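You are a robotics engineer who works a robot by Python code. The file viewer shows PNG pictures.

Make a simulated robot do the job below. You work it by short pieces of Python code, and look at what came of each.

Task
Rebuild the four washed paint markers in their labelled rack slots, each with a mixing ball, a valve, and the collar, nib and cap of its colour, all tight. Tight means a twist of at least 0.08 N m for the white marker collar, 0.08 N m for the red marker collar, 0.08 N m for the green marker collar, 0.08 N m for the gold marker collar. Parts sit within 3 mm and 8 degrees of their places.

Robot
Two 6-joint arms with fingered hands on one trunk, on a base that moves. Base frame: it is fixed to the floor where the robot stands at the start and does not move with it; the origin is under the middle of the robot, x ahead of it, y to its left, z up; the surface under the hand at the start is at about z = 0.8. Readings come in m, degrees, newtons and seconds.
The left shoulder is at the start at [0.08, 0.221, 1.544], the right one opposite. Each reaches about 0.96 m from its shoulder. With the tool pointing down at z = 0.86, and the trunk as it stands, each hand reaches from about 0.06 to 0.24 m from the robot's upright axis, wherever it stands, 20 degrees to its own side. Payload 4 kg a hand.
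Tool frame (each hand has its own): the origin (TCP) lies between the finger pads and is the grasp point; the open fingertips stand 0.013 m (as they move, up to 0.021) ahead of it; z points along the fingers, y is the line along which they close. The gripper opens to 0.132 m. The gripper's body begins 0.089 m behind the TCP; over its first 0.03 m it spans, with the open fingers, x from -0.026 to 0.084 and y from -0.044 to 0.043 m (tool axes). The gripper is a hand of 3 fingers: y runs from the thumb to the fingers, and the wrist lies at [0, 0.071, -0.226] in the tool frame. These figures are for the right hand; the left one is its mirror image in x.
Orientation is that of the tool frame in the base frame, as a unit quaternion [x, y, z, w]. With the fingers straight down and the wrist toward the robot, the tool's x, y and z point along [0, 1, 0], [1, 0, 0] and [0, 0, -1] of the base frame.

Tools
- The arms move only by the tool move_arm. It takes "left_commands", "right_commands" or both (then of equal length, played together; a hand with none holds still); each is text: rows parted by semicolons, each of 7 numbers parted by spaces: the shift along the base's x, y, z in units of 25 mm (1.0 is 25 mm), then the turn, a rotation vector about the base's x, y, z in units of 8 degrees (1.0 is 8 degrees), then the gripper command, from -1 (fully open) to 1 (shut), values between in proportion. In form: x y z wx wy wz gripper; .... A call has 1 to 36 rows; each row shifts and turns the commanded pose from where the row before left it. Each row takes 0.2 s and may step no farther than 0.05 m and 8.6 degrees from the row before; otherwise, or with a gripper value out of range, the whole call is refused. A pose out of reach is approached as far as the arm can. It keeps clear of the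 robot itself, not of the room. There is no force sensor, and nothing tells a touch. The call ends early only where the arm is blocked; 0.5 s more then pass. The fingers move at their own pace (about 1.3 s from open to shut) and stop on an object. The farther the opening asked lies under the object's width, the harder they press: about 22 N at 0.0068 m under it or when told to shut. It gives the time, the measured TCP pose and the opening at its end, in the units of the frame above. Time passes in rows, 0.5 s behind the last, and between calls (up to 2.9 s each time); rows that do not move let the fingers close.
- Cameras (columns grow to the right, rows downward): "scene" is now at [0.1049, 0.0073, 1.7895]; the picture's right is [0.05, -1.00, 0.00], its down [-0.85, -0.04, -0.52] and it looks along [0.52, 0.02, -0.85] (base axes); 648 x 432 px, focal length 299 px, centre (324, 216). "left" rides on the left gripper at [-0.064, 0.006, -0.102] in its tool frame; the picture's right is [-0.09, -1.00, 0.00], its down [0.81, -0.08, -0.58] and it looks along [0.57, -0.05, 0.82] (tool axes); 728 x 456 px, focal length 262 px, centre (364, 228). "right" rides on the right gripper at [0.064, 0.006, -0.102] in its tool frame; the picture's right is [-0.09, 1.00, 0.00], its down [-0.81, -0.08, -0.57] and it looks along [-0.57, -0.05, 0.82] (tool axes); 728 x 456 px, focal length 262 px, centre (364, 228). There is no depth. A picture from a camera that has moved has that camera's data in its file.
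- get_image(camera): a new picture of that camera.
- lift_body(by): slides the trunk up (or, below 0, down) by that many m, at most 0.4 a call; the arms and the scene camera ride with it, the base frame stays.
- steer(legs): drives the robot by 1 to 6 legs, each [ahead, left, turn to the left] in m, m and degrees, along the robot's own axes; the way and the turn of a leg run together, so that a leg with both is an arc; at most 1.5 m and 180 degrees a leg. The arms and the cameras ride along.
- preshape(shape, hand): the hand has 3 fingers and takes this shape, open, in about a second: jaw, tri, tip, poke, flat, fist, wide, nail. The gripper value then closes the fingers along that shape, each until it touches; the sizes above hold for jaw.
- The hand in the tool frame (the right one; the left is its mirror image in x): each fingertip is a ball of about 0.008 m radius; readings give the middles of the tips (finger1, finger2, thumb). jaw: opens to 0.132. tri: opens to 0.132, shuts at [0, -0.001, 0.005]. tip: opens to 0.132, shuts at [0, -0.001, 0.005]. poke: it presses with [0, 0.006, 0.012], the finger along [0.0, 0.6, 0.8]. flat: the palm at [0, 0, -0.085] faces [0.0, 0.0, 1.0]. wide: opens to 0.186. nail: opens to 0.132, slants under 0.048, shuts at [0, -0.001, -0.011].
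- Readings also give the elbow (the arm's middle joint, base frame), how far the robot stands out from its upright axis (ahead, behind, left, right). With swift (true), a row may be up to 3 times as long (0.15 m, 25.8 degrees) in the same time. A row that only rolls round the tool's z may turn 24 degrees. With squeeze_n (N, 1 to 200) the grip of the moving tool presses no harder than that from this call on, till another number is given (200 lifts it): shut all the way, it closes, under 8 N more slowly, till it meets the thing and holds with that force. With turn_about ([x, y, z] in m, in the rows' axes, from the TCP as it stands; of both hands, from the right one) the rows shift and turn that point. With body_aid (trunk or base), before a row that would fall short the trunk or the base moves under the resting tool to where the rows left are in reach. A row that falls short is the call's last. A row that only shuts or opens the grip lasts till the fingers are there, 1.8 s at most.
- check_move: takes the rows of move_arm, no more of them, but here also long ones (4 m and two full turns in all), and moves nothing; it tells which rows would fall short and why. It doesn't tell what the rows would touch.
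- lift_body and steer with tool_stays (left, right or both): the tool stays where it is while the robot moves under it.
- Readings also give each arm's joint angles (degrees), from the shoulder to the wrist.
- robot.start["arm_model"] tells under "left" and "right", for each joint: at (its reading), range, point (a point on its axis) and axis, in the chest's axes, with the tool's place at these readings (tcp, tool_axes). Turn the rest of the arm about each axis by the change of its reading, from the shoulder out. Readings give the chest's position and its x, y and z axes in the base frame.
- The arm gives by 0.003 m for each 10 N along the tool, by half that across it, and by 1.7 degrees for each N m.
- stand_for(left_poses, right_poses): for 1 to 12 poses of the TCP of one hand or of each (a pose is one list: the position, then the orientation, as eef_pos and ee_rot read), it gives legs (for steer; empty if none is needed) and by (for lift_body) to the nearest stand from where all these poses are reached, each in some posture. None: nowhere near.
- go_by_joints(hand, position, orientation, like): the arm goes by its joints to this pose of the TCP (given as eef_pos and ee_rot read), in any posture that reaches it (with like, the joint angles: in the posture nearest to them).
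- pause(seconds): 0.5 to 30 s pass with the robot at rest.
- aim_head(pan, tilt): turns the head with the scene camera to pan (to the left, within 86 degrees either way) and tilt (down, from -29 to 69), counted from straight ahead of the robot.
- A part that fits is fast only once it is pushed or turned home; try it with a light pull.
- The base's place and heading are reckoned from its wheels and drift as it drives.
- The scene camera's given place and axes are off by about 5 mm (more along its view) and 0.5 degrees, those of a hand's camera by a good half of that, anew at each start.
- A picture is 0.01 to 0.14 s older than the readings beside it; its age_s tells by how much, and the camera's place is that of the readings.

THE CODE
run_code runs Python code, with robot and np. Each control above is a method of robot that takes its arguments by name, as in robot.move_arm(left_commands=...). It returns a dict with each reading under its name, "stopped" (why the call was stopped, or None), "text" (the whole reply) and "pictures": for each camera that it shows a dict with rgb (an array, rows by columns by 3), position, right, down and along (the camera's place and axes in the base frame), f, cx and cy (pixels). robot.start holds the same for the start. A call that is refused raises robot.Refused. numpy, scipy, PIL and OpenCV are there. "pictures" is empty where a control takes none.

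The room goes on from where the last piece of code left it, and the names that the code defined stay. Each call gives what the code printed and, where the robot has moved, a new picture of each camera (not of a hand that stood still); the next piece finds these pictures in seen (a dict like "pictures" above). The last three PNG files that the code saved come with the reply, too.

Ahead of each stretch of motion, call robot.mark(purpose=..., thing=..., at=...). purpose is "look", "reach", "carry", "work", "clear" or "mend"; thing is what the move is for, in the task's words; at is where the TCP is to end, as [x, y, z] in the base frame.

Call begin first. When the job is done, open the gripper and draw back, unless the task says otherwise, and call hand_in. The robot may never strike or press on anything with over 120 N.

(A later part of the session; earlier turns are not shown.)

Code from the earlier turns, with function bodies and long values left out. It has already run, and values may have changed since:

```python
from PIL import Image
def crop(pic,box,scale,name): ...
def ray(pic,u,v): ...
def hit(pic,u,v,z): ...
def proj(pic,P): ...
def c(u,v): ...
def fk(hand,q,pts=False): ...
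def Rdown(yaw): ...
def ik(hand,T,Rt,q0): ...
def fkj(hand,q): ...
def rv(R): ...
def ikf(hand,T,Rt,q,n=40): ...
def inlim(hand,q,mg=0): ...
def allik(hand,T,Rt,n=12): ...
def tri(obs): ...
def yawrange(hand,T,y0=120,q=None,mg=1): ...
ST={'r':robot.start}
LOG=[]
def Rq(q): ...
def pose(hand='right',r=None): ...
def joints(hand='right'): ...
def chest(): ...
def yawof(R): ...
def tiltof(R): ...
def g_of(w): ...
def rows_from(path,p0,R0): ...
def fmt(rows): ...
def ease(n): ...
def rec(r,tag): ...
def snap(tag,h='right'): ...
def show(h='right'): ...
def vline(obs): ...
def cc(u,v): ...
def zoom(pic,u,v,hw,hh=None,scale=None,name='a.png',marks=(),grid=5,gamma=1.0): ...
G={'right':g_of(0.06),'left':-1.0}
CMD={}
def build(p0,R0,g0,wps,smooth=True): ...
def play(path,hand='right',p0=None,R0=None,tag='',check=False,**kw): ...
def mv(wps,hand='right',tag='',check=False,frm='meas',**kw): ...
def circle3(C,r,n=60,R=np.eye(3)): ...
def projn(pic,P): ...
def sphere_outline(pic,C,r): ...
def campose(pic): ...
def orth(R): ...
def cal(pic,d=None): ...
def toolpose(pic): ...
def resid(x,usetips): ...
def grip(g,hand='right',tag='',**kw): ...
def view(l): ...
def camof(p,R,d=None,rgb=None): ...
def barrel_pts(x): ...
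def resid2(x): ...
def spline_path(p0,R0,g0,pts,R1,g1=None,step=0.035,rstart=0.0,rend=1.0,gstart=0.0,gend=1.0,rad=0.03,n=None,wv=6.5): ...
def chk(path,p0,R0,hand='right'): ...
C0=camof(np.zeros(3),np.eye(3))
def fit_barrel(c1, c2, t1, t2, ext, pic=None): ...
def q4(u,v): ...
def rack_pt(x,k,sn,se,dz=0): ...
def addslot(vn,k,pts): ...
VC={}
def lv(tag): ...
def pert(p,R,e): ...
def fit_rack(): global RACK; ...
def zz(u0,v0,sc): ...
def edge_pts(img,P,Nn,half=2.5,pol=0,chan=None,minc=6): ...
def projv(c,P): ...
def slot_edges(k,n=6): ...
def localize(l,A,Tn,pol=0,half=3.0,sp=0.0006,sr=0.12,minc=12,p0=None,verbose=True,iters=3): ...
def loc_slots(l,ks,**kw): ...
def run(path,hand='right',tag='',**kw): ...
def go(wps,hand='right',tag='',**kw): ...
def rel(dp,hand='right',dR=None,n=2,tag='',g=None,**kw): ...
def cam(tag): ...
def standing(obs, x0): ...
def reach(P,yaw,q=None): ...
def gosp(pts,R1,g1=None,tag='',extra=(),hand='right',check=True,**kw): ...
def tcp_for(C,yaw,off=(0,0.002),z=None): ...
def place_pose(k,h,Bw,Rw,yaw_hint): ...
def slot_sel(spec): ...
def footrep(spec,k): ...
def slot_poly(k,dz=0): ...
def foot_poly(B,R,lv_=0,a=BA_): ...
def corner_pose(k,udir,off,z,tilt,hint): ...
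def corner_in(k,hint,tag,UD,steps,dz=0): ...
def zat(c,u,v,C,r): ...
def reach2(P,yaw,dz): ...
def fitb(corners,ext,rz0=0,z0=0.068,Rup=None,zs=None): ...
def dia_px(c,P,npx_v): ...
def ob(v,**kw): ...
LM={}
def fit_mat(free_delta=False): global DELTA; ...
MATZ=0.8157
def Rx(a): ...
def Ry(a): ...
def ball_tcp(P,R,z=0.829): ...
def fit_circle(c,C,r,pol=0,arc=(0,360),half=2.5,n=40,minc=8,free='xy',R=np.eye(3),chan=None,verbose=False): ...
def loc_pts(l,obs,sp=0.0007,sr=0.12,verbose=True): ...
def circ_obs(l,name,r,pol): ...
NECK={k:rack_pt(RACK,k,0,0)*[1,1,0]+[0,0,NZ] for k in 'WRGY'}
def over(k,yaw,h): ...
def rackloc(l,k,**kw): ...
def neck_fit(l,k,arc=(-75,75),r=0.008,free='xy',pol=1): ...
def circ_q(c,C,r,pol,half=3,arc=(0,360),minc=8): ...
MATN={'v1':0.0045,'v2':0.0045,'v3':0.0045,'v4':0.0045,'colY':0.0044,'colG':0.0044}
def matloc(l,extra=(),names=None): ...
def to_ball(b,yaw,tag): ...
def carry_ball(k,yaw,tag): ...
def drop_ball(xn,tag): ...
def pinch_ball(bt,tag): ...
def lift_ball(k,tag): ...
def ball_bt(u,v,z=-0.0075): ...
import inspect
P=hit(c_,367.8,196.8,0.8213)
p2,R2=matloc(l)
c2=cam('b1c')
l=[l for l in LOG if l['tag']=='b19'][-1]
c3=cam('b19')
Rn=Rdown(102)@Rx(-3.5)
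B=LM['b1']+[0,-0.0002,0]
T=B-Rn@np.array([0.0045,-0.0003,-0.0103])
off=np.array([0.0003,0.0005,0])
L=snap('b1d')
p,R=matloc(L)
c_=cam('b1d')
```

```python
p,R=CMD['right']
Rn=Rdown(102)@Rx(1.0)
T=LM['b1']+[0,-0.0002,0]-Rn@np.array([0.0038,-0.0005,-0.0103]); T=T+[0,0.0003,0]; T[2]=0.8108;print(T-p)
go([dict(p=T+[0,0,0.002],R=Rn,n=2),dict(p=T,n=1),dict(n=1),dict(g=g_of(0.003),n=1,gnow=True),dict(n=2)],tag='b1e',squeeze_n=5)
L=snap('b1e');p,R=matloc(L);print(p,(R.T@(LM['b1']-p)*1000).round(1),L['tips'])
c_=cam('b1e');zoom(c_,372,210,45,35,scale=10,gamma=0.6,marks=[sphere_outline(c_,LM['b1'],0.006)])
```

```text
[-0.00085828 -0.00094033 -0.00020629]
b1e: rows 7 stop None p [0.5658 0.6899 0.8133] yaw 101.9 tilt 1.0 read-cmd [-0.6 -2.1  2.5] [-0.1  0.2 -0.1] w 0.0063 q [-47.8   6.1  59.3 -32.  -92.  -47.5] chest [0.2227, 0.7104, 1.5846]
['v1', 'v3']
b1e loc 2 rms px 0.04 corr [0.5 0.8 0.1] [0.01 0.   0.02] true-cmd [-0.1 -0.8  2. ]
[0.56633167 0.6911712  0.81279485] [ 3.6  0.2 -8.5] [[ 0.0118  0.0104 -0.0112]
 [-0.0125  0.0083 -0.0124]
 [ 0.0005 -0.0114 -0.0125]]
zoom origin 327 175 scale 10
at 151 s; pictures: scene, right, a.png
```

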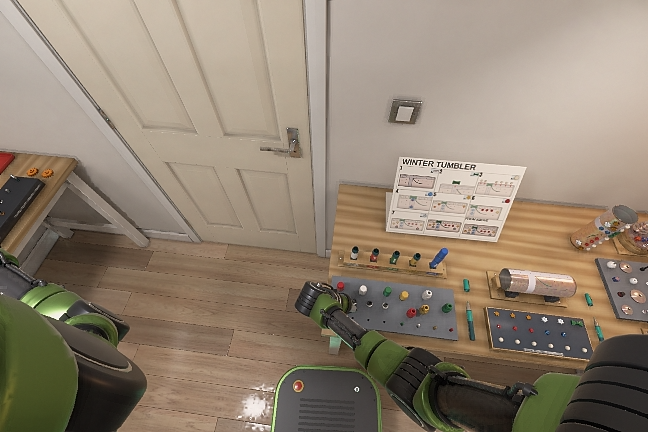

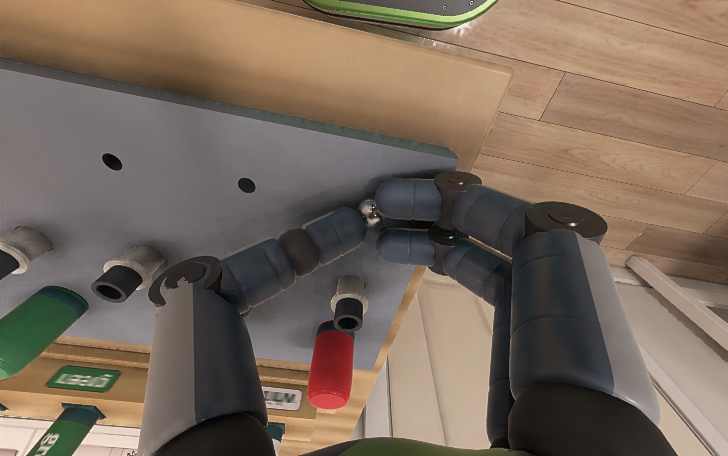

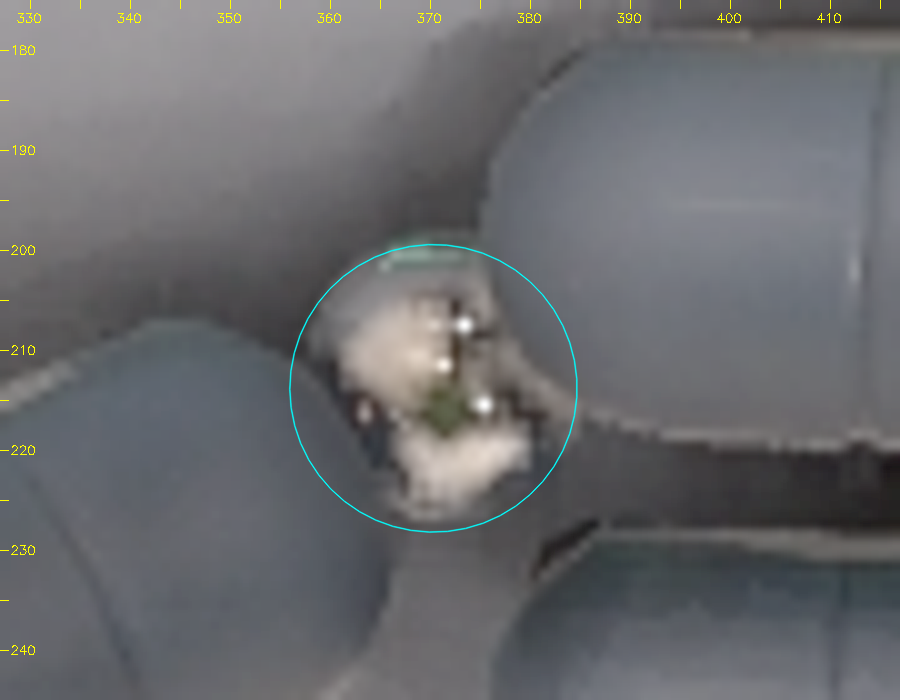

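```python
robot.mark(purpose='carry',thing='mixing ball',at=NECK['W'].round(3).tolist());p,R=CMD['right']
go([dict(p=p+[0,0,0.002],n=1),dict(n=1),dict(p=p+[0,0,0.005],n=1),dict(p=p+[0,0,0.012],n=2)],tag='b1f');L=snap('b1f');print(L['tips']);zoom(L['pic'],372,210,45,35,scale=10,gamma=0.6)
```

```text
b1f: rows 5 stop None p [0.5659 0.6927 0.8239] yaw 101.9 tilt 0.9 read-cmd [-0.5  0.7  1.1] [ 0.1  0.2 -0.1] w 0.005 q [-47.8   5.1  62.6 -32.  -94.  -48.8] chest [0.2227, 0.7109, 1.5832]
[[ 0.0118  0.0104 -0.0112]
 [-0.0125  0.0083 -0.0124]
 [-0.0006 -0.0113 -0.0123]]
zoom origin 327 175 scale 10
at 152 s; pictures: scene, right, a.png
```

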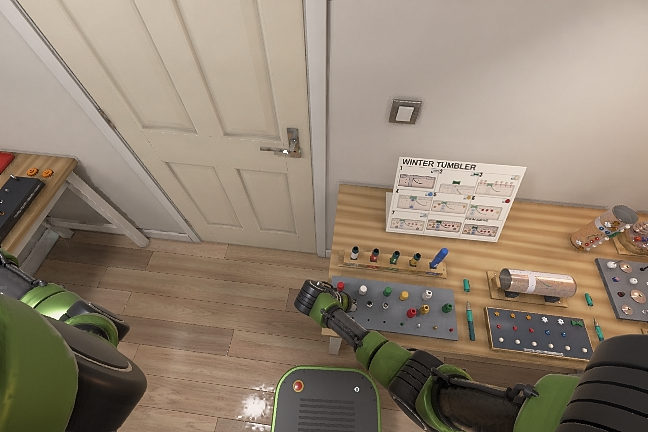

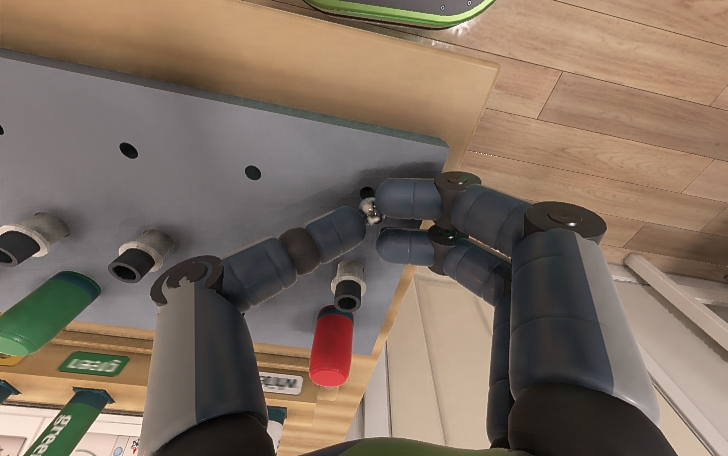

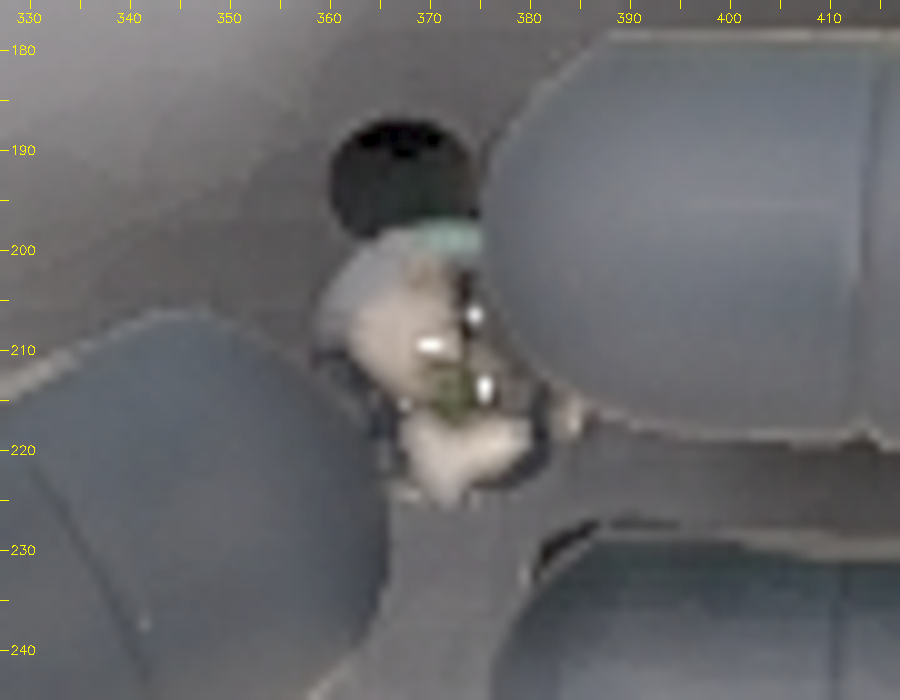

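```python
BT=ball_bt(372.0,211.0);print(BT)
L,xn=carry_ball('W',105,'b1g')
```

```text
[ 0.00432112  0.00100483 -0.0075    ]
b1g: rows 14 stop None p [0.773  0.6344 0.9136] yaw 104.7 tilt 0.2 read-cmd [-0.5 -0.6 -0.4] [-0.1 -0.1 -0.3] w 0.005 q [-25.4  21.7  56.3 -39.3 -87.5 -74.1] chest [0.2232, 0.7098, 1.5833]
[[ 0.0118  0.0104 -0.0112]
 [-0.0125  0.0083 -0.0124]
 [-0.0006 -0.0113 -0.0123]]
b1g loc n 22 of 24 rms px 0.57 corr mm [-0.1 -0.2 -0.1] [-0.    0.01 -0.  ]
circle [0.7685 0.634  0.9045 0.008 ] n 26 rms 0.39
zoom origin 322 155 scale 10
at 155 s; pictures: scene, right, a.png
```

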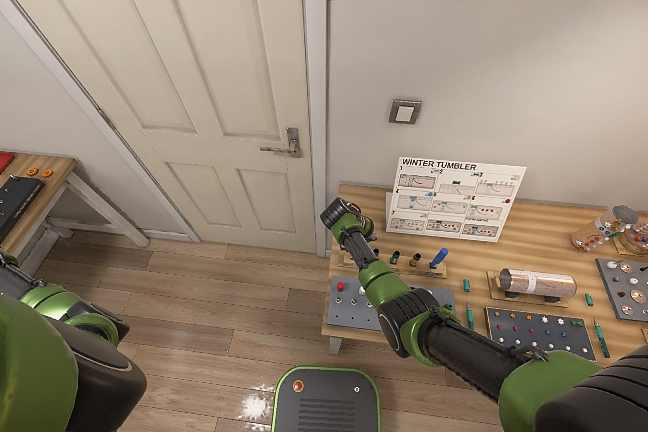

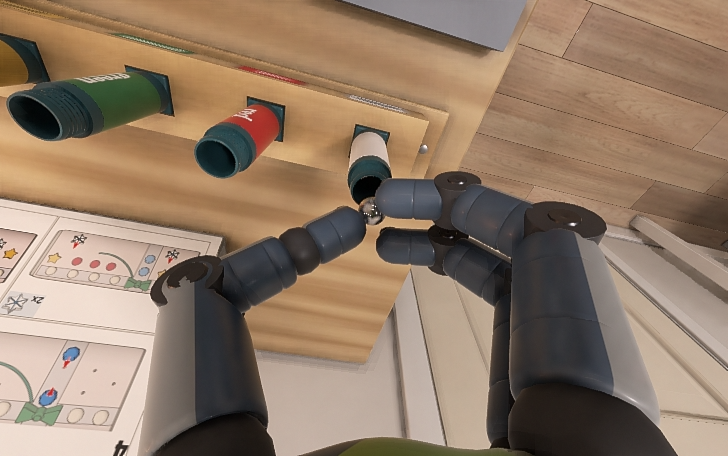

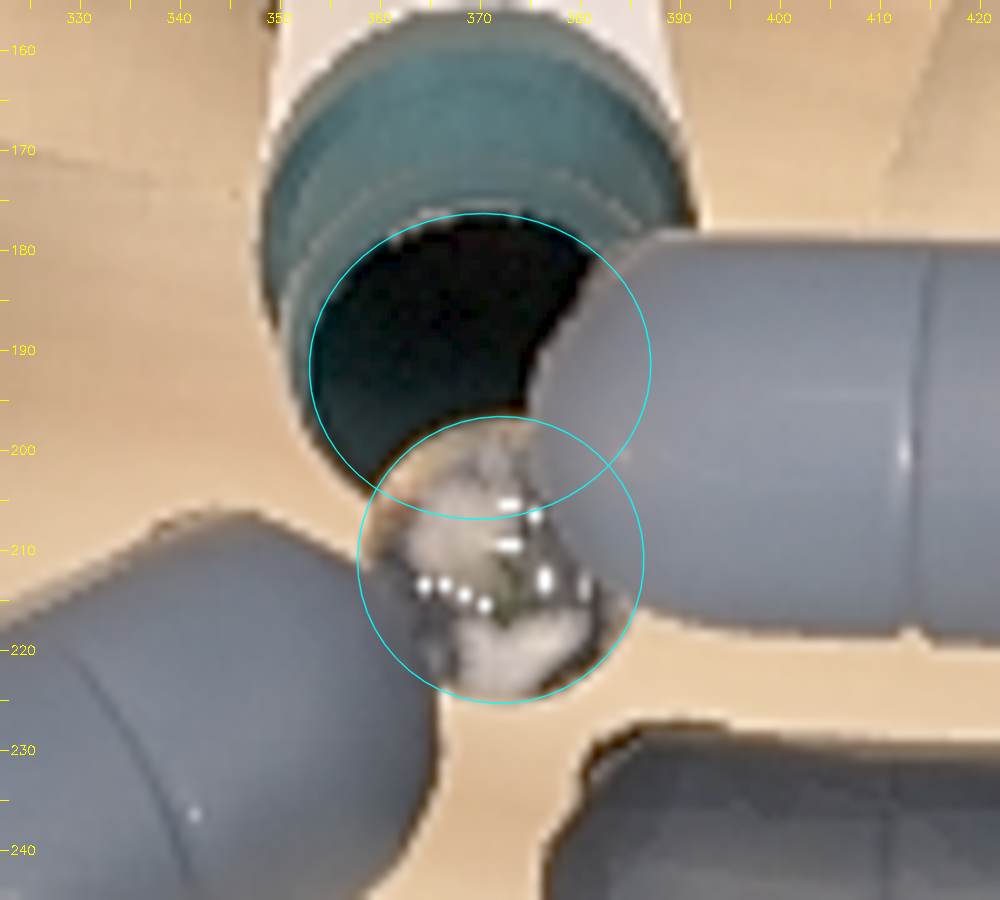

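```python
L=drop_ball(xn,'b1h')
```

```text
move [-0.3 -0.7 -8.3]
b1h: rows 4 stop None p [0.7731 0.6349 0.9071] yaw 104.6 tilt 0.2 read-cmd [-0.1  0.6  1.4] [-0.1 -0.1 -0.4] w 0.0158 q [-25.4  22.3  54.  -39.4 -86.1 -73. ] chest [0.2233, 0.7098, 1.5833]
[[ 0.0113  0.0152 -0.0103]
 [-0.0113  0.0153 -0.0112]
 [-0.0001 -0.0166 -0.0124]]
at 157 s; pictures: scene, right, b.png
```

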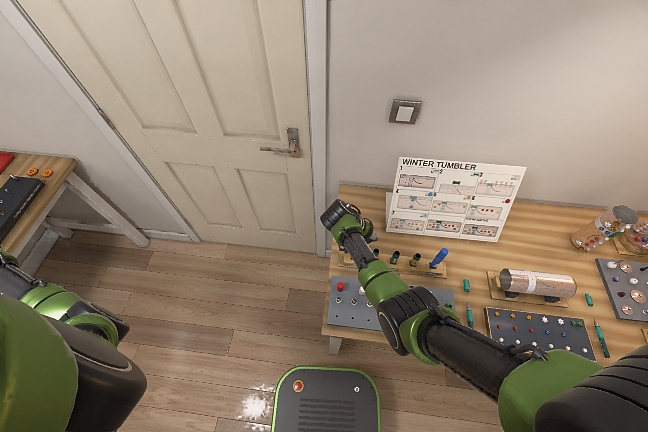

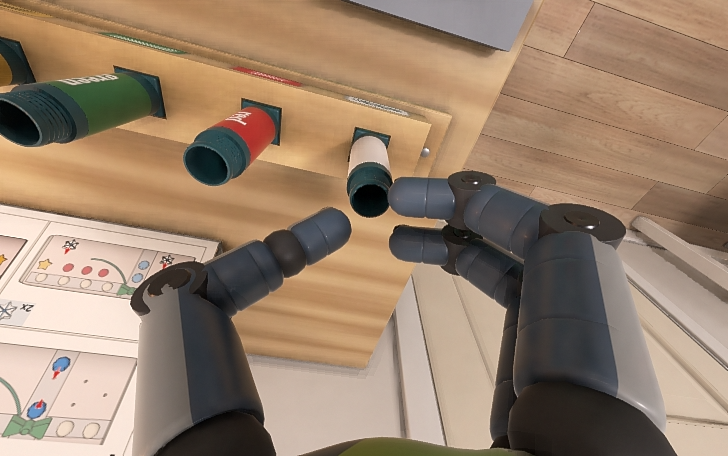

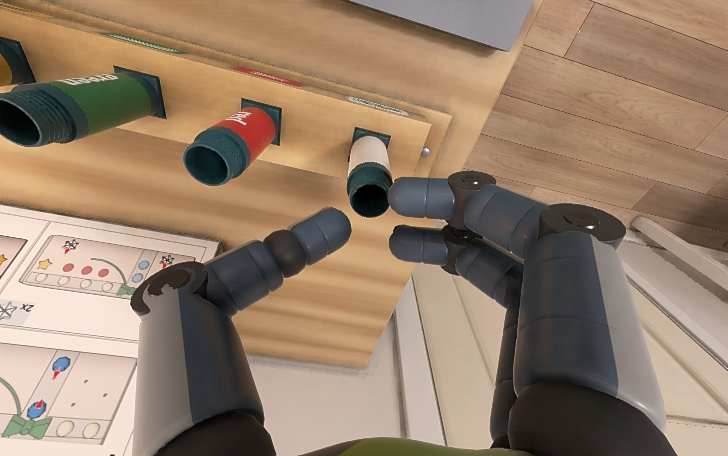

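```python
print(LM.keys())
p,R=CMD['right'];Rv=Rdown(103)
VG=np.array([0,0.0028,0])
T=LM['v1']-Rv@VG;T[2]=0.888
robot.mark(purpose='reach',thing='valve',at=[round(T[0],3),round(T[1],3),0.841])
mid=(p+T)/2;mid[2]=0.925
gosp([p+[0,0,0.02],mid,T+[0.004,0,0.015],T],Rv,tag='v1a',step=0.026,rstart=0.1,rend=0.8,rad=0.03)
r=robot.preshape(shape='tri',hand='right');ST['r']=r;G['right']=-1.0;show()
L=snap('v1a');p,R=matloc(L);print(p,(R.T@(LM['v1']-p)*1000).round(1),L['tips'])
c_=cam('v1a');zoom(c_,372,170,70,50,scale=8,gamma=0.6,marks=[projv(c_,circle3(LM['v1'],0.006)),projv(c_,circle3(LM['v1']-[0,0,0.01],0.009))])
```

```text
dict_keys(['b1', 'b2', 'b3', 'b4', 'capG', 'capR', 'capW', 'capY', 'colG', 'colY', 'mFL', 'nW', 'nY', 'v1', 'v2', 'v3', 'v4'])
v1a: rows 8 stop None p [0.6111 0.6836 0.8883] yaw 103.2 tilt 0.3 read-cmd [-2.1 -0.3  0.3] [0.1 0.2 0.2] w 0.016 q [-41.9   4.1  75.6 -34.7 -99.5 -61.1] chest [0.2231, 0.7107, 1.5835]
t 160.2 stop None p [0.6111 0.6835 0.8883] yaw 103.2 tilt 0.32 w 0.1277 q [-41.8   4.1  75.7 -34.7 -99.5 -61.2] chest [0.2231, 0.7107, 1.5835]
['v1', 'v2', 'v4']
v1a loc 3 rms px 0.26 corr [-0.1  0.2 -0.1] [ 0.03  0.   -0.01] true-cmd [-1.5 -0.4 -0.1]
[0.61168862 0.68359396 0.88789136] [-1.6  2.6 48. ] [[ 0.0119  0.0674  0.0057]
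 [-0.0128  0.068   0.0062]
 [ 0.0001 -0.0715  0.0053]]
zoom origin 302 120 scale 8
at 160 s; pictures: scene, right, a.png
```

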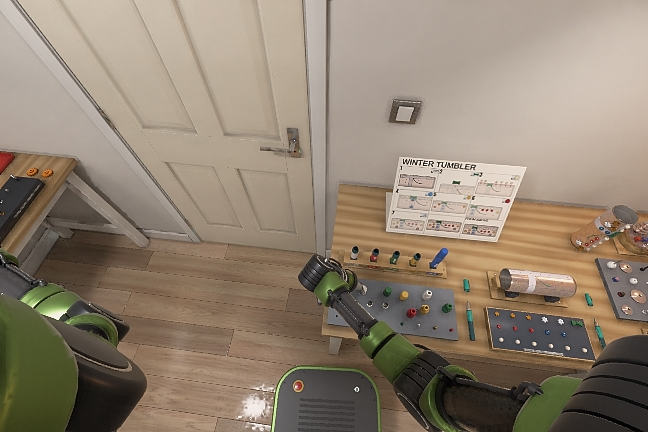

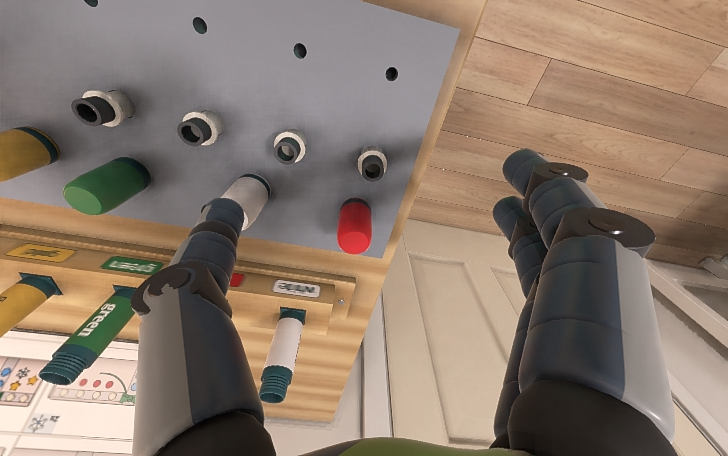

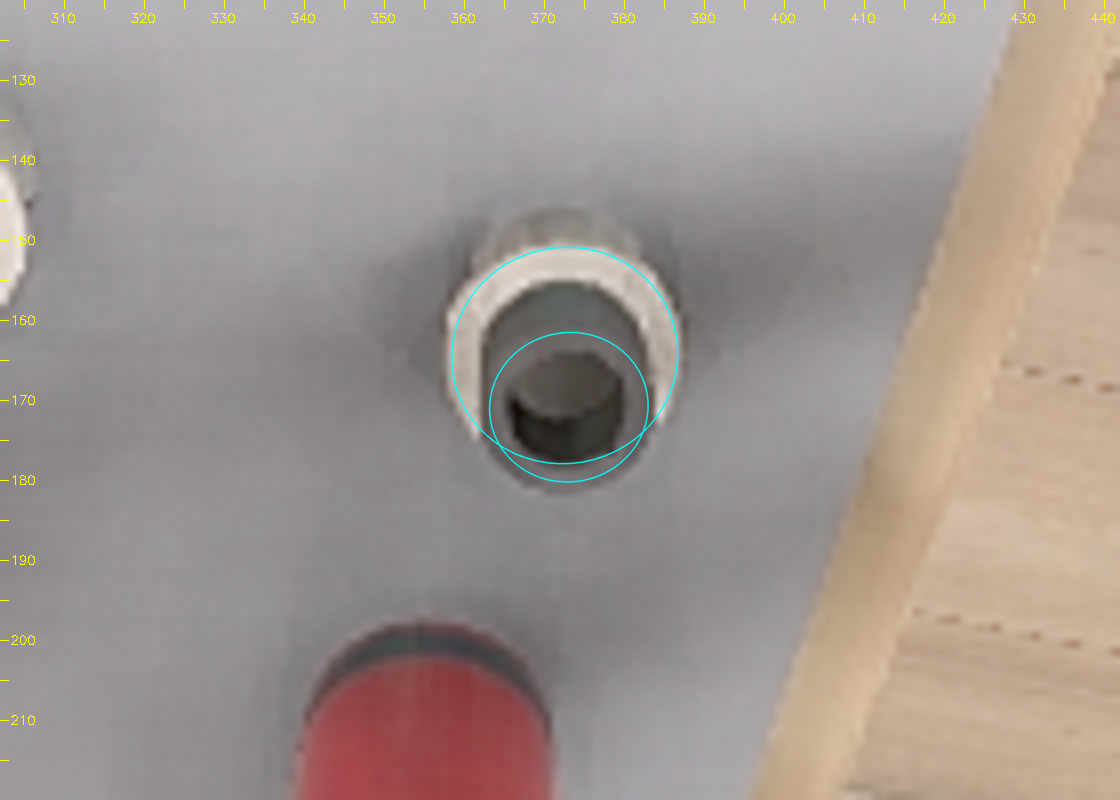

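```python
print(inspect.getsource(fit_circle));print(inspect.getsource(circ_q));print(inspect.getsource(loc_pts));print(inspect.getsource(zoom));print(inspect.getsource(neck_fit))
l=[l for l in LOG if l['tag']=='b1f'][-1];matloc(l)
c2=cam('b1f');V=LM['v3']
u=proj(c2,V-[0,0,0.01])
zoom(c2,int(u[0]),int(u[1]),50,40,scale=10,gamma=0.7,marks=[projv(c2,circle3(V,0.0065)),projv(c2,circle3(V-[0,0,0.01],0.0094)),projv(c2,circle3([V[0],V[1],MATZ],0.007))])
V=LM['v2'];u=proj(c2,V-[0,0,0.01])
c3=cam('b1e');V=LM['v1'];u=proj(c3,V-[0,0,0.01])
zoom(c3,int(u[0]),int(u[1]),45,40,scale=10,gamma=0.7,name='b.png',marks=[projv(c3,circle3(V,0.0065)),projv(c3,circle3(V-[0,0,0.01],0.0094)),projv(c3,circle3([V[0],V[1],MATZ],0.007))])
```

```text
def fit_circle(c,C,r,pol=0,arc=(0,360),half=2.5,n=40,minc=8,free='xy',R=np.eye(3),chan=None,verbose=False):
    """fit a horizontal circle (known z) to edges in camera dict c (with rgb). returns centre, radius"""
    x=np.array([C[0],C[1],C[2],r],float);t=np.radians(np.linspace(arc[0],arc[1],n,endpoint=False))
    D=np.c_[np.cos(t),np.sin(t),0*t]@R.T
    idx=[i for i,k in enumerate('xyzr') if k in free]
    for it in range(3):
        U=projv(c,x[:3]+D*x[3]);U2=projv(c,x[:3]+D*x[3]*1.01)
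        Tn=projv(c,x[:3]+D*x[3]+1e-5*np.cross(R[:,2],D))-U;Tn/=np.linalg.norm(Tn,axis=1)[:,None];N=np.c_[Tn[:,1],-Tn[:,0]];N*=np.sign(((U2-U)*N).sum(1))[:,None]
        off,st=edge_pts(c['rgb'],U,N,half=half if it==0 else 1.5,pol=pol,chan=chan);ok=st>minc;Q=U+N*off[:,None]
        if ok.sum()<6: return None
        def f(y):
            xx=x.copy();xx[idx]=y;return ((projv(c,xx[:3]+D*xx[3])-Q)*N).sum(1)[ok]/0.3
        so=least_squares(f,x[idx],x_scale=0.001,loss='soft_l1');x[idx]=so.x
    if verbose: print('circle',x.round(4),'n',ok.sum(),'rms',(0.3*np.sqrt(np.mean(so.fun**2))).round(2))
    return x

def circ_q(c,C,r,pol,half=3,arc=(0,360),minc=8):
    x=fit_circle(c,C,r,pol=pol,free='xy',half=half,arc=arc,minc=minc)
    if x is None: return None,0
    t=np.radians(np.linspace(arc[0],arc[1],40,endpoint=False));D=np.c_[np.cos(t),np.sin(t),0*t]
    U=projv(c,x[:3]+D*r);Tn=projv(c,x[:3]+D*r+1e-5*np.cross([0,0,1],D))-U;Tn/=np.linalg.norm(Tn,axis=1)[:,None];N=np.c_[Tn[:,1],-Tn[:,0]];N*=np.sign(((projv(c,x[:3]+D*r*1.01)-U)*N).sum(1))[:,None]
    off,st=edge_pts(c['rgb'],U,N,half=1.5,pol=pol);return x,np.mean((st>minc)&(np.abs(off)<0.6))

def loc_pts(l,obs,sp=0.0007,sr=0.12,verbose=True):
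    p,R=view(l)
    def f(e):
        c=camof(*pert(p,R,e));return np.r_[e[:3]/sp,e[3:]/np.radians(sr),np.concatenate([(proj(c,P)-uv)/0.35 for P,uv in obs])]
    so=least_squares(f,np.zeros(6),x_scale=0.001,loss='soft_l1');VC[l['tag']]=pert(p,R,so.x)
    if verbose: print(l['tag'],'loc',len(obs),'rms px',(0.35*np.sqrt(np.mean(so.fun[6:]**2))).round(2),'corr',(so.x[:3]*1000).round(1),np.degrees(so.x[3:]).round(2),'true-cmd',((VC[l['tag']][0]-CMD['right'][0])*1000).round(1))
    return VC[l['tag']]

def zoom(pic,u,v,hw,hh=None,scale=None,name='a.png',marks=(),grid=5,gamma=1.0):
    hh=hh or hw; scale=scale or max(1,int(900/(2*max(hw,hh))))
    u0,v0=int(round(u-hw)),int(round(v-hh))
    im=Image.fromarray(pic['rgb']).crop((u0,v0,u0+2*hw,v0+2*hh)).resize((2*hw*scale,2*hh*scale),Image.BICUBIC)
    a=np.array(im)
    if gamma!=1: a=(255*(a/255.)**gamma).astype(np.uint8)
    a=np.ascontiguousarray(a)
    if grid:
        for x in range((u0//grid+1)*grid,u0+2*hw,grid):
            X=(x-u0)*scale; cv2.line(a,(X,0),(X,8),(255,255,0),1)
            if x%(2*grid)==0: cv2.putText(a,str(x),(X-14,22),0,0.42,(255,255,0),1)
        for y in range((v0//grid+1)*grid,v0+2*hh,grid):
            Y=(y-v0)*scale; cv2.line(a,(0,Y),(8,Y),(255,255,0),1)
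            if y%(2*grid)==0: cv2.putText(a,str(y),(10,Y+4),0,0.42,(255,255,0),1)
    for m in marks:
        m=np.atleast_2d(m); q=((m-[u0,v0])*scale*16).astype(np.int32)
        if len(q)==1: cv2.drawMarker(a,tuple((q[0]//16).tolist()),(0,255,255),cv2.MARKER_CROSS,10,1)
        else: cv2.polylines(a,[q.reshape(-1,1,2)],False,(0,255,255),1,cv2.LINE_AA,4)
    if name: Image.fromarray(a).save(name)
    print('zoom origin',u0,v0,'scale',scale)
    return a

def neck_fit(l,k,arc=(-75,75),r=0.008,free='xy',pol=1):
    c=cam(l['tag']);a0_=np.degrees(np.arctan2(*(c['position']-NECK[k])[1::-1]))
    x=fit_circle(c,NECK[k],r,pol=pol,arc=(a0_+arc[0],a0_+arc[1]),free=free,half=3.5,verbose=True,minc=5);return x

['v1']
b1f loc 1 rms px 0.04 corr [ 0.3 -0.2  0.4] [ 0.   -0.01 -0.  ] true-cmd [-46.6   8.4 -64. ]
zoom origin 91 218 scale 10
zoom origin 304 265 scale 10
at 160 s; pictures: a.png, b.png
```

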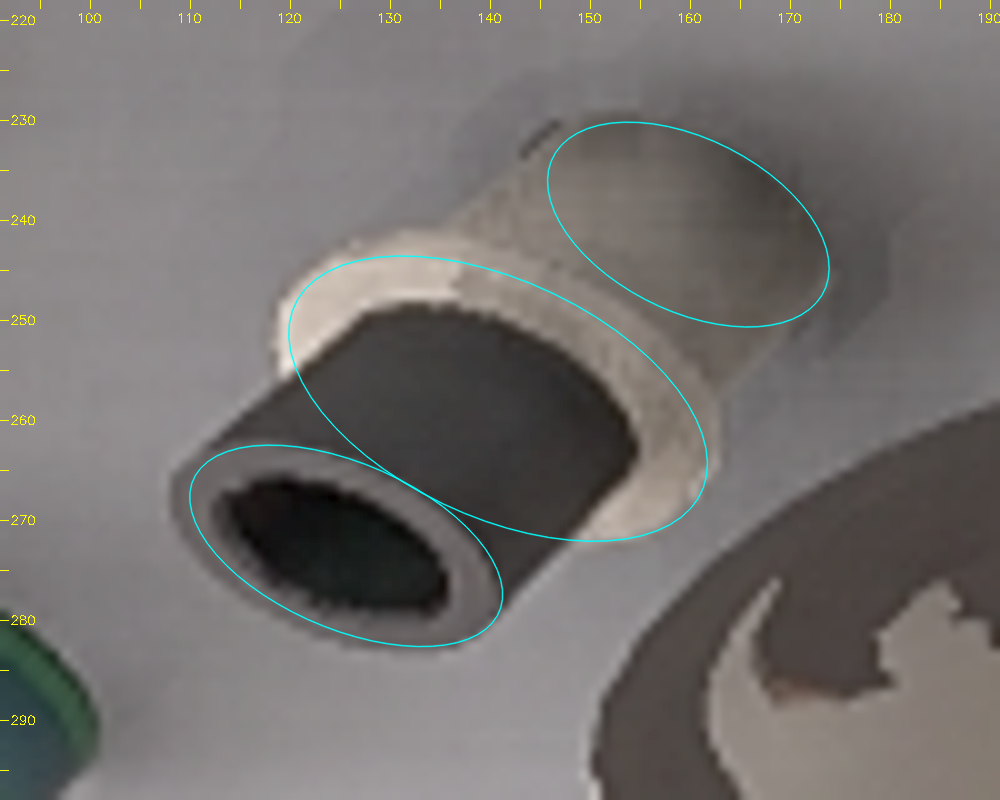

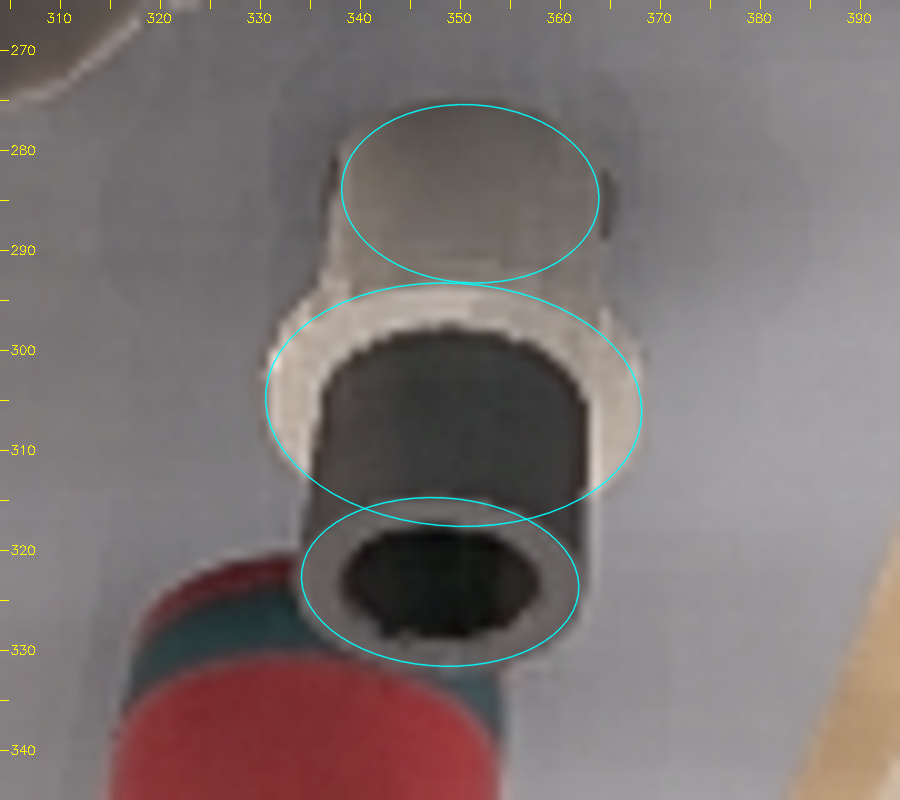

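```python
for b in ('b1','b2','b3','b4'): LM['h'+b[1]]=np.array([LM[b][0],LM[b][1],MATZ])
# hole radius and place from this picture
c_=cam('v1a')
for h in ('h1','h2','h3'):
    x=fit_circle(c_,LM[h],0.0035,pol=1,free='xyr',verbose=True);print(LM[h])
VG=np.array([0,0.0026,0])
p,R=CMD['right'];T=LM['v1']-R@VG;T[2]=0.8412;T[0]+=0.0006
go([dict(p=[T[0],T[1],0.870],g=g_of(0.022),gnow=True,n=3,ease=False),dict(p=T,n=4)],tag='v1b')
L=snap('v1b');p,R=matloc(L);print(p,(R.T@(LM['v1']-p)*1000).round(1),L['tips'])
c_=cam('v1b');zoom(c_,372,200,60,45,scale=8,gamma=0.6,marks=[projv(c_,circle3(LM['v1'],0.0068)),projv(c_,circle3(LM['v1']-[0,0,0.01],0.0095))])
```

```text
circle [0.5628 0.6905 0.8157 0.0035] n 40 rms 0.2
[0.56276054 0.6907876  0.8157    ]
circle [0.5589 0.6384 0.8157 0.0035] n 40 rms 0.13
[0.55894365 0.63864429 0.8157    ]
circle [0.555  0.5864 0.8157 0.0035] n 40 rms 0.09
[0.55503974 0.58678118 0.8157    ]
v1b: rows 7 stop None p [0.614  0.6834 0.8416] yaw 103.2 tilt 0.3 read-cmd [ 0.3 -0.7  0.4] [0.2 0.3 0.2] w 0.0258 q [-41.6   7.3  63.5 -34.2 -92.  -56.2] chest [0.223, 0.7107, 1.5835]
[]
Traceback (most recent call last):
  File "code121", line 9, in <module>
    L=snap('v1b');p,R=matloc(L);print(p,(R.T@(LM['v1']-p)*1000).round(1),L['tips'])
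                      ~~~~~~^^^
  File "code99", line 16, in matloc
    print(used);return loc_pts(l,O)
                       ~~~~~~~^^^^^
  File "code86", line 21, in loc_pts
    so=least_squares(f,np.zeros(6),x_scale=0.001,loss='soft_l1');VC[l['tag']]=pert(p,R,so.x)
  File "code86", line 20, in f
    c=camof(*pert(p,R,e));return np.r_[e[:3]/sp,e[3:]/np.radians(sr),np.concatenate([(proj(c,P)-uv)/0.35 for P,uv in obs])]
                                                                     ~~~~~~~~~~~~~~^^^^^^^^^^^^^^^^^^^^^^^^^^^^^^^^^^^^^^^
ValueError: need at least one array to concatenate
at 162 s; pictures: scene, right
```

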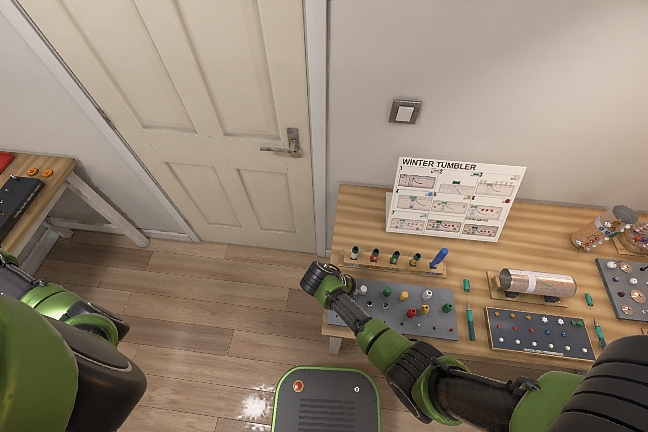

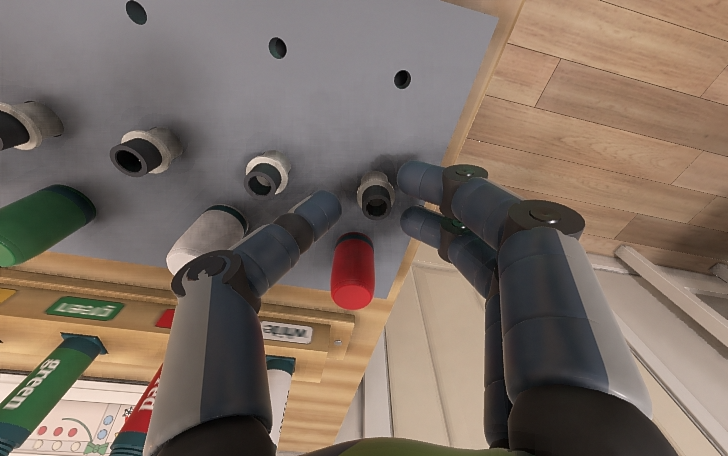

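```python
c_=cam('v1a')
for h in ('h1','h2','h3'):
    LM[h]=fit_circle(c_,LM[h],0.0035,pol=1,free='xy')[:3]
LM['h4']=LM['h4']+[0,-0.0003,0]
MATN.update({h:0.0035 for h in ('h1','h2','h3','h4')})
def matloc(l,extra=(),names=None):
    O=list(extra);c=camof(*view(l),rgb=l['pic']['rgb']);used=[]
    for n,r in (names or MATN).items():
        u=proj(c,LM[n])
        if not(8<u[0]<720 and 8<u[1]<448): continue
        try: x,q=circ_q(c,LM[n],r,1,minc=5)
        except Exception: continue
        if x is not None and q>0.6 and np.linalg.norm(x[:2]-LM[n][:2])<0.003: O.append((LM[n],proj(c,x[:3])));used.append(n)
    print(used)
    if not O: VC[l['tag']]=view(l);return VC[l['tag']]
    return loc_pts(l,O)
p,R=matloc(L);print(p,(R.T@(LM['v1']-p)*1000).round(1),L['tips'])
c_=cam('v1b');zoom(c_,372,200,60,45,scale=8,gamma=0.6,marks=[projv(c_,circle3(LM['v1'],0.0068)),projv(c_,circle3(LM['v1']-[0,0,0.01],0.0095))])
```

```text
['v1', 'v2', 'h1', 'h2', 'h3']
v1b loc 5 rms px 0.28 corr [-0.5  0.  -0.1] [ 0.02 -0.02  0.03] true-cmd [-0.2 -0.6  0.5]
[0.61353084 0.68359045 0.84171832] [0.3 3.2 1.9] [[ 0.0124  0.021   0.0052]
 [-0.0122  0.0217  0.0048]
 [ 0.     -0.0216  0.0042]]
zoom origin 312 155 scale 8
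at 162 s; pictures: a.png
```

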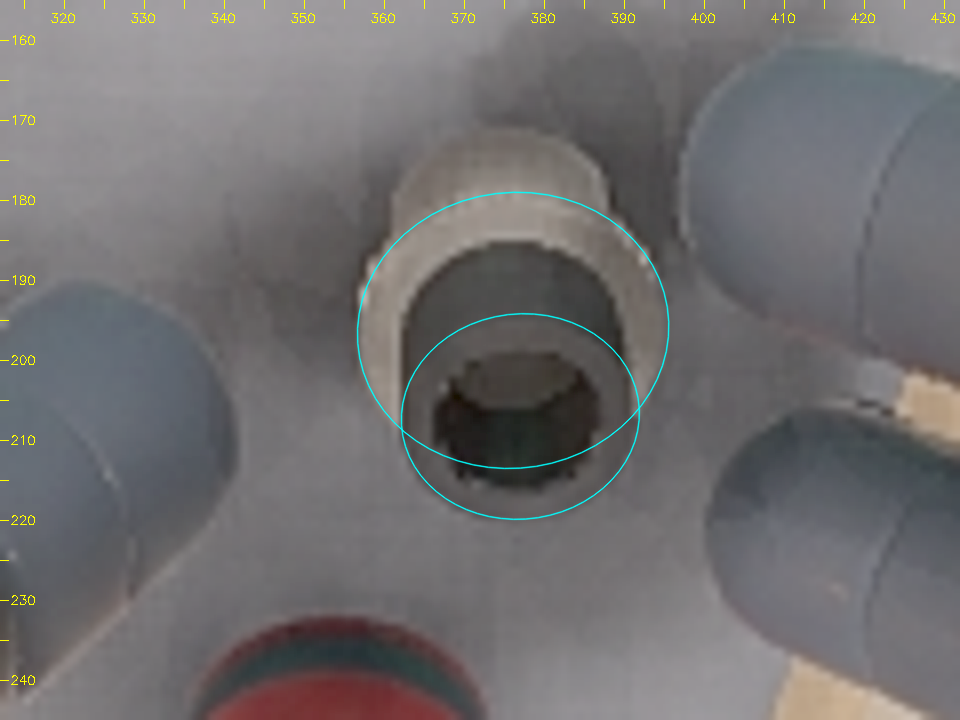

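```python
go([dict(g=g_of(0.001),n=1,gnow=True),dict(n=1)],tag='v1c',squeeze_n=15)
L=snap('v1c');p,R=matloc(L);print(p,(R.T@(LM['v1']-p)*1000).round(1),L['tips'])
c_=cam('v1c');zoom(c_,372,200,60,45,scale=8,gamma=0.6,marks=[projv(c_,circle3(LM['v1'],0.0068)),projv(c_,circle3(LM['v1']-[0,0,0.01],0.0095))])
```

```text
v1c: rows 2 stop None p [0.615  0.6848 0.8419] yaw 103.3 tilt 0.5 read-cmd [1.3 0.7 0.7] [0.4 0.2 0.3] w 0.0011 q [-41.7   7.3  63.5 -34.1 -91.8 -56.1] chest [0.2226, 0.712, 1.5834]
['v2', 'v3', 'h1', 'h2', 'h3']
v1c loc 5 rms px 0.24 corr [-0.5  0.1 -0.1] [ 0.05  0.02 -0.02] true-cmd [0.2 1.1 0.6]
[0.61389622 0.68527461 0.84181775] [1.  1.7 2. ] [[ 0.0122  0.0095  0.0056]
 [-0.0116  0.0076  0.0058]
 [ 0.0008 -0.0081  0.0028]]
zoom origin 312 155 scale 8
at 164 s; pictures: scene, right, a.png
```

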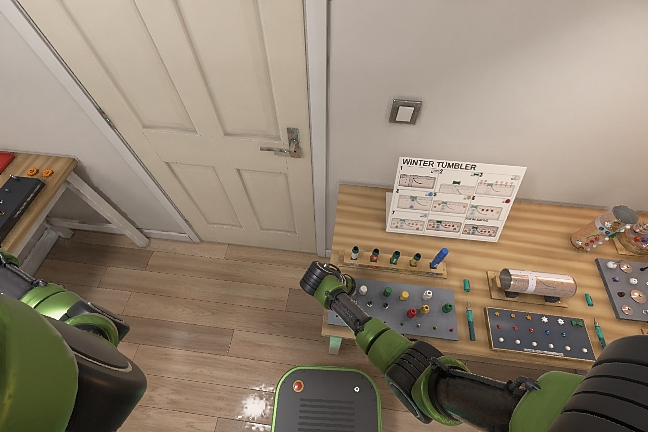

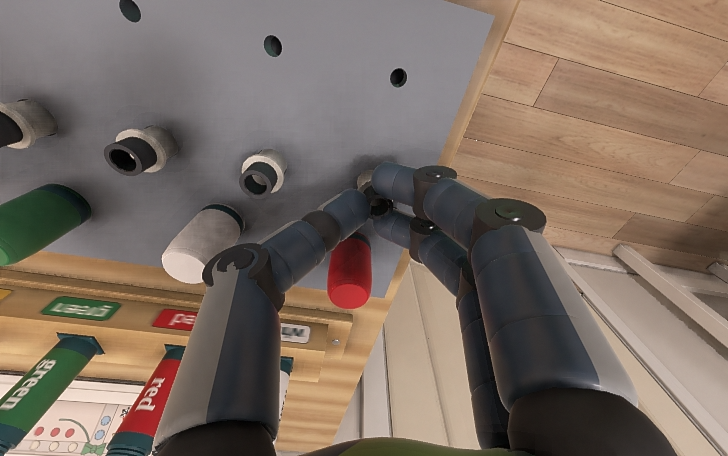

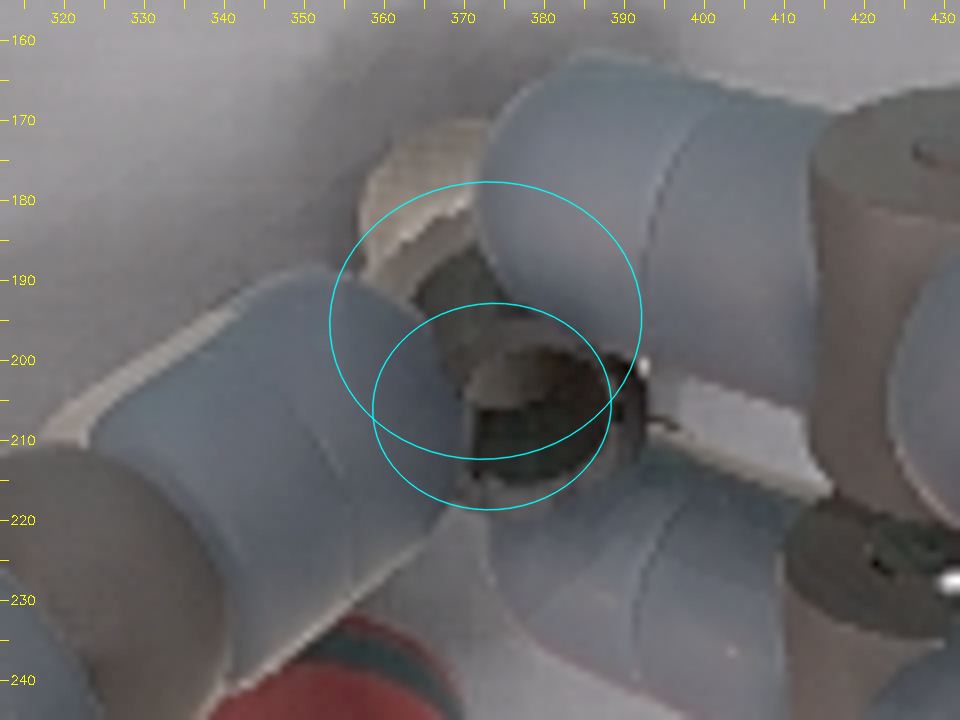

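```python
def frame(a):
    a=np.array(a,float);a/=np.linalg.norm(a);x=np.array([1.,0,0]);x-=a*(a@x);x/=np.linalg.norm(x);return np.c_[x,np.cross(a,x),a]
def valve_marks(top,ax,Lb=0.03):
    F=frame(ax);m=[]
    for r,s in((0.0045,0),(0.0068,0),(0.0068,0.01),(0.0095,0.01),(0.0073,Lb)):
        m.append(projv(C0,circle3(np.array(top)+F[:,2]*s,r,R=F)))
    return m
top=ball_bt(379.5,207,0.002);print(top)
ims=[]
for t in (6,11):
    ax=[0,-np.sin(np.radians(t)),np.cos(np.radians(t))]
    ims.append(zoom(L['pic'],375,195,30,30,scale=12,gamma=0.55,marks=valve_marks(top,ax,0.0243),name=None))
Image.fromarray(np.hstack(ims)).save('a.png')
zoom(L['pic'],375,195,30,30,scale=14,gamma=0.55,name='b.png')
```

```text
[0.00029919 0.00439083 0.002     ]
zoom origin 345 165 scale 12
zoom origin 345 165 scale 12
zoom origin 345 165 scale 14
at 164 s; pictures: a.png, b.png
```

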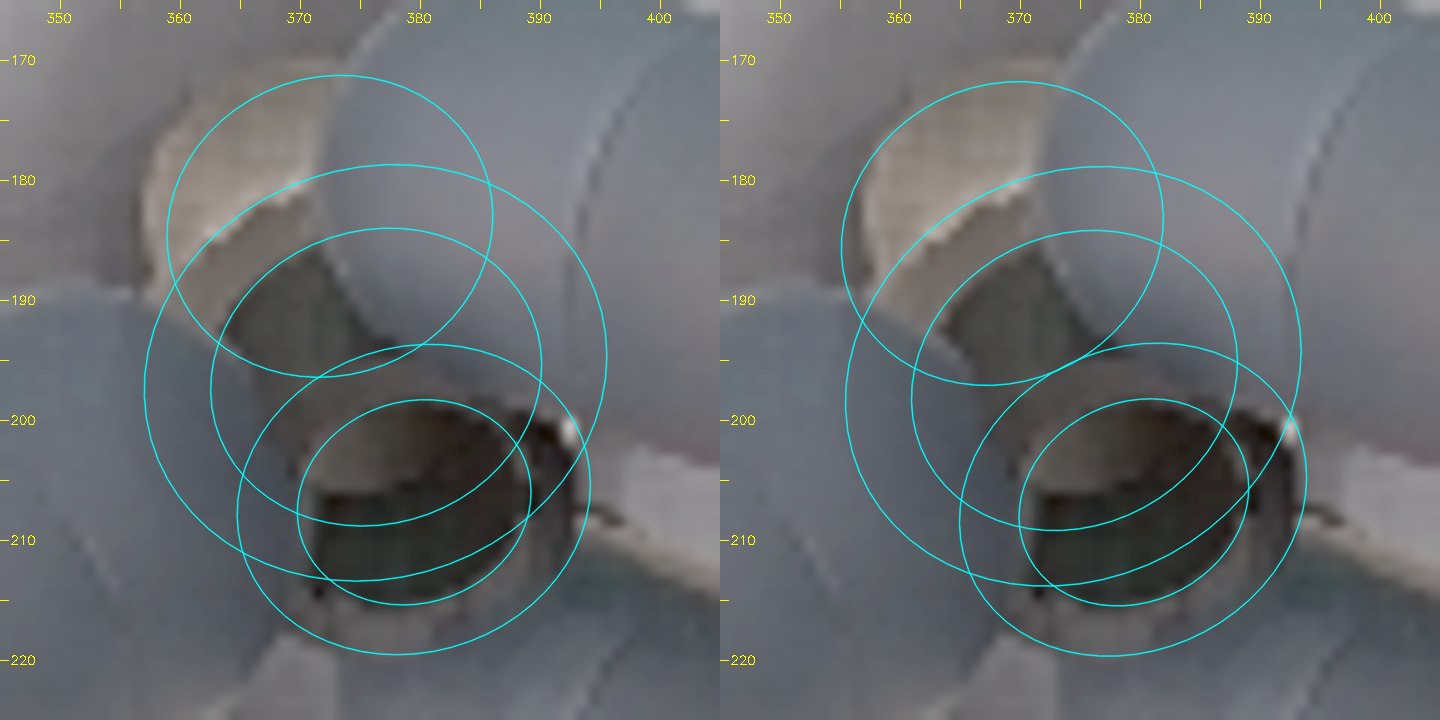

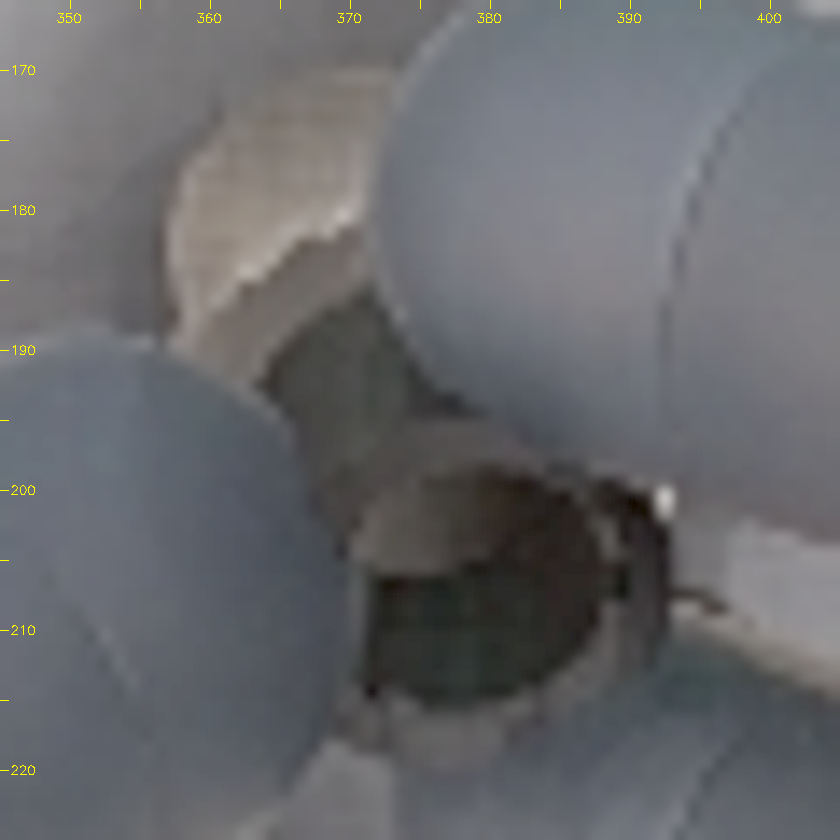

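```python
VT=np.array([0.0003,0.0044,0.002]);Rn=Rdown(103)@Rx(-7.5)
T=LM['v1']-Rn@VT;print(T,CMD['right'][0])
robot.mark(purpose='carry',thing='valve',at=(NECK['W']+[0,0,0.014]).round(3).tolist())
go([dict(p=T+[0,0,0.001],R=Rn,n=2),dict(p=T+[0,0,0.028],n=4)],tag='v1d')
MATN.pop('v1')
L=snap('v1d');p,R=matloc(L);print(L['tips'])
zoom(L['pic'],375,185,40,40,scale=11,gamma=0.6,marks=valve_marks(VT,[0,-np.sin(np.radians(7.5)),np.cos(np.radians(7.5))],0.03))
zoom(L['pic'],375,185,40,40,scale=11,gamma=0.6,name='b.png')
```

```text
[0.61385937 0.68223683 0.84128572] [0.61371189 0.6841409  0.8412    ]
v1d: rows 6 stop None p [0.6141 0.6824 0.8699] yaw 102.8 tilt 7.4 read-cmd [0.2 0.2 0.6] [-0.1  0.1 -0.2] w 0.0009 q [-37.6   2.7  75.4 -29.2 -92.7 -62.8] chest [0.223, 0.7113, 1.5838]
['v2', 'v3', 'h1', 'h2', 'h3']
v1d loc 5 rms px 0.13 corr [0.1 0.1 0.3] [ 0.02 -0.01 -0.01] true-cmd [-0.   0.5  1. ]
[[ 0.0119  0.0081  0.0052]
 [-0.0121  0.0074  0.0047]
 [-0.0007 -0.007   0.0021]]
zoom origin 335 145 scale 11
zoom origin 335 145 scale 11
at 166 s; pictures: scene, right, a.png, b.png
```

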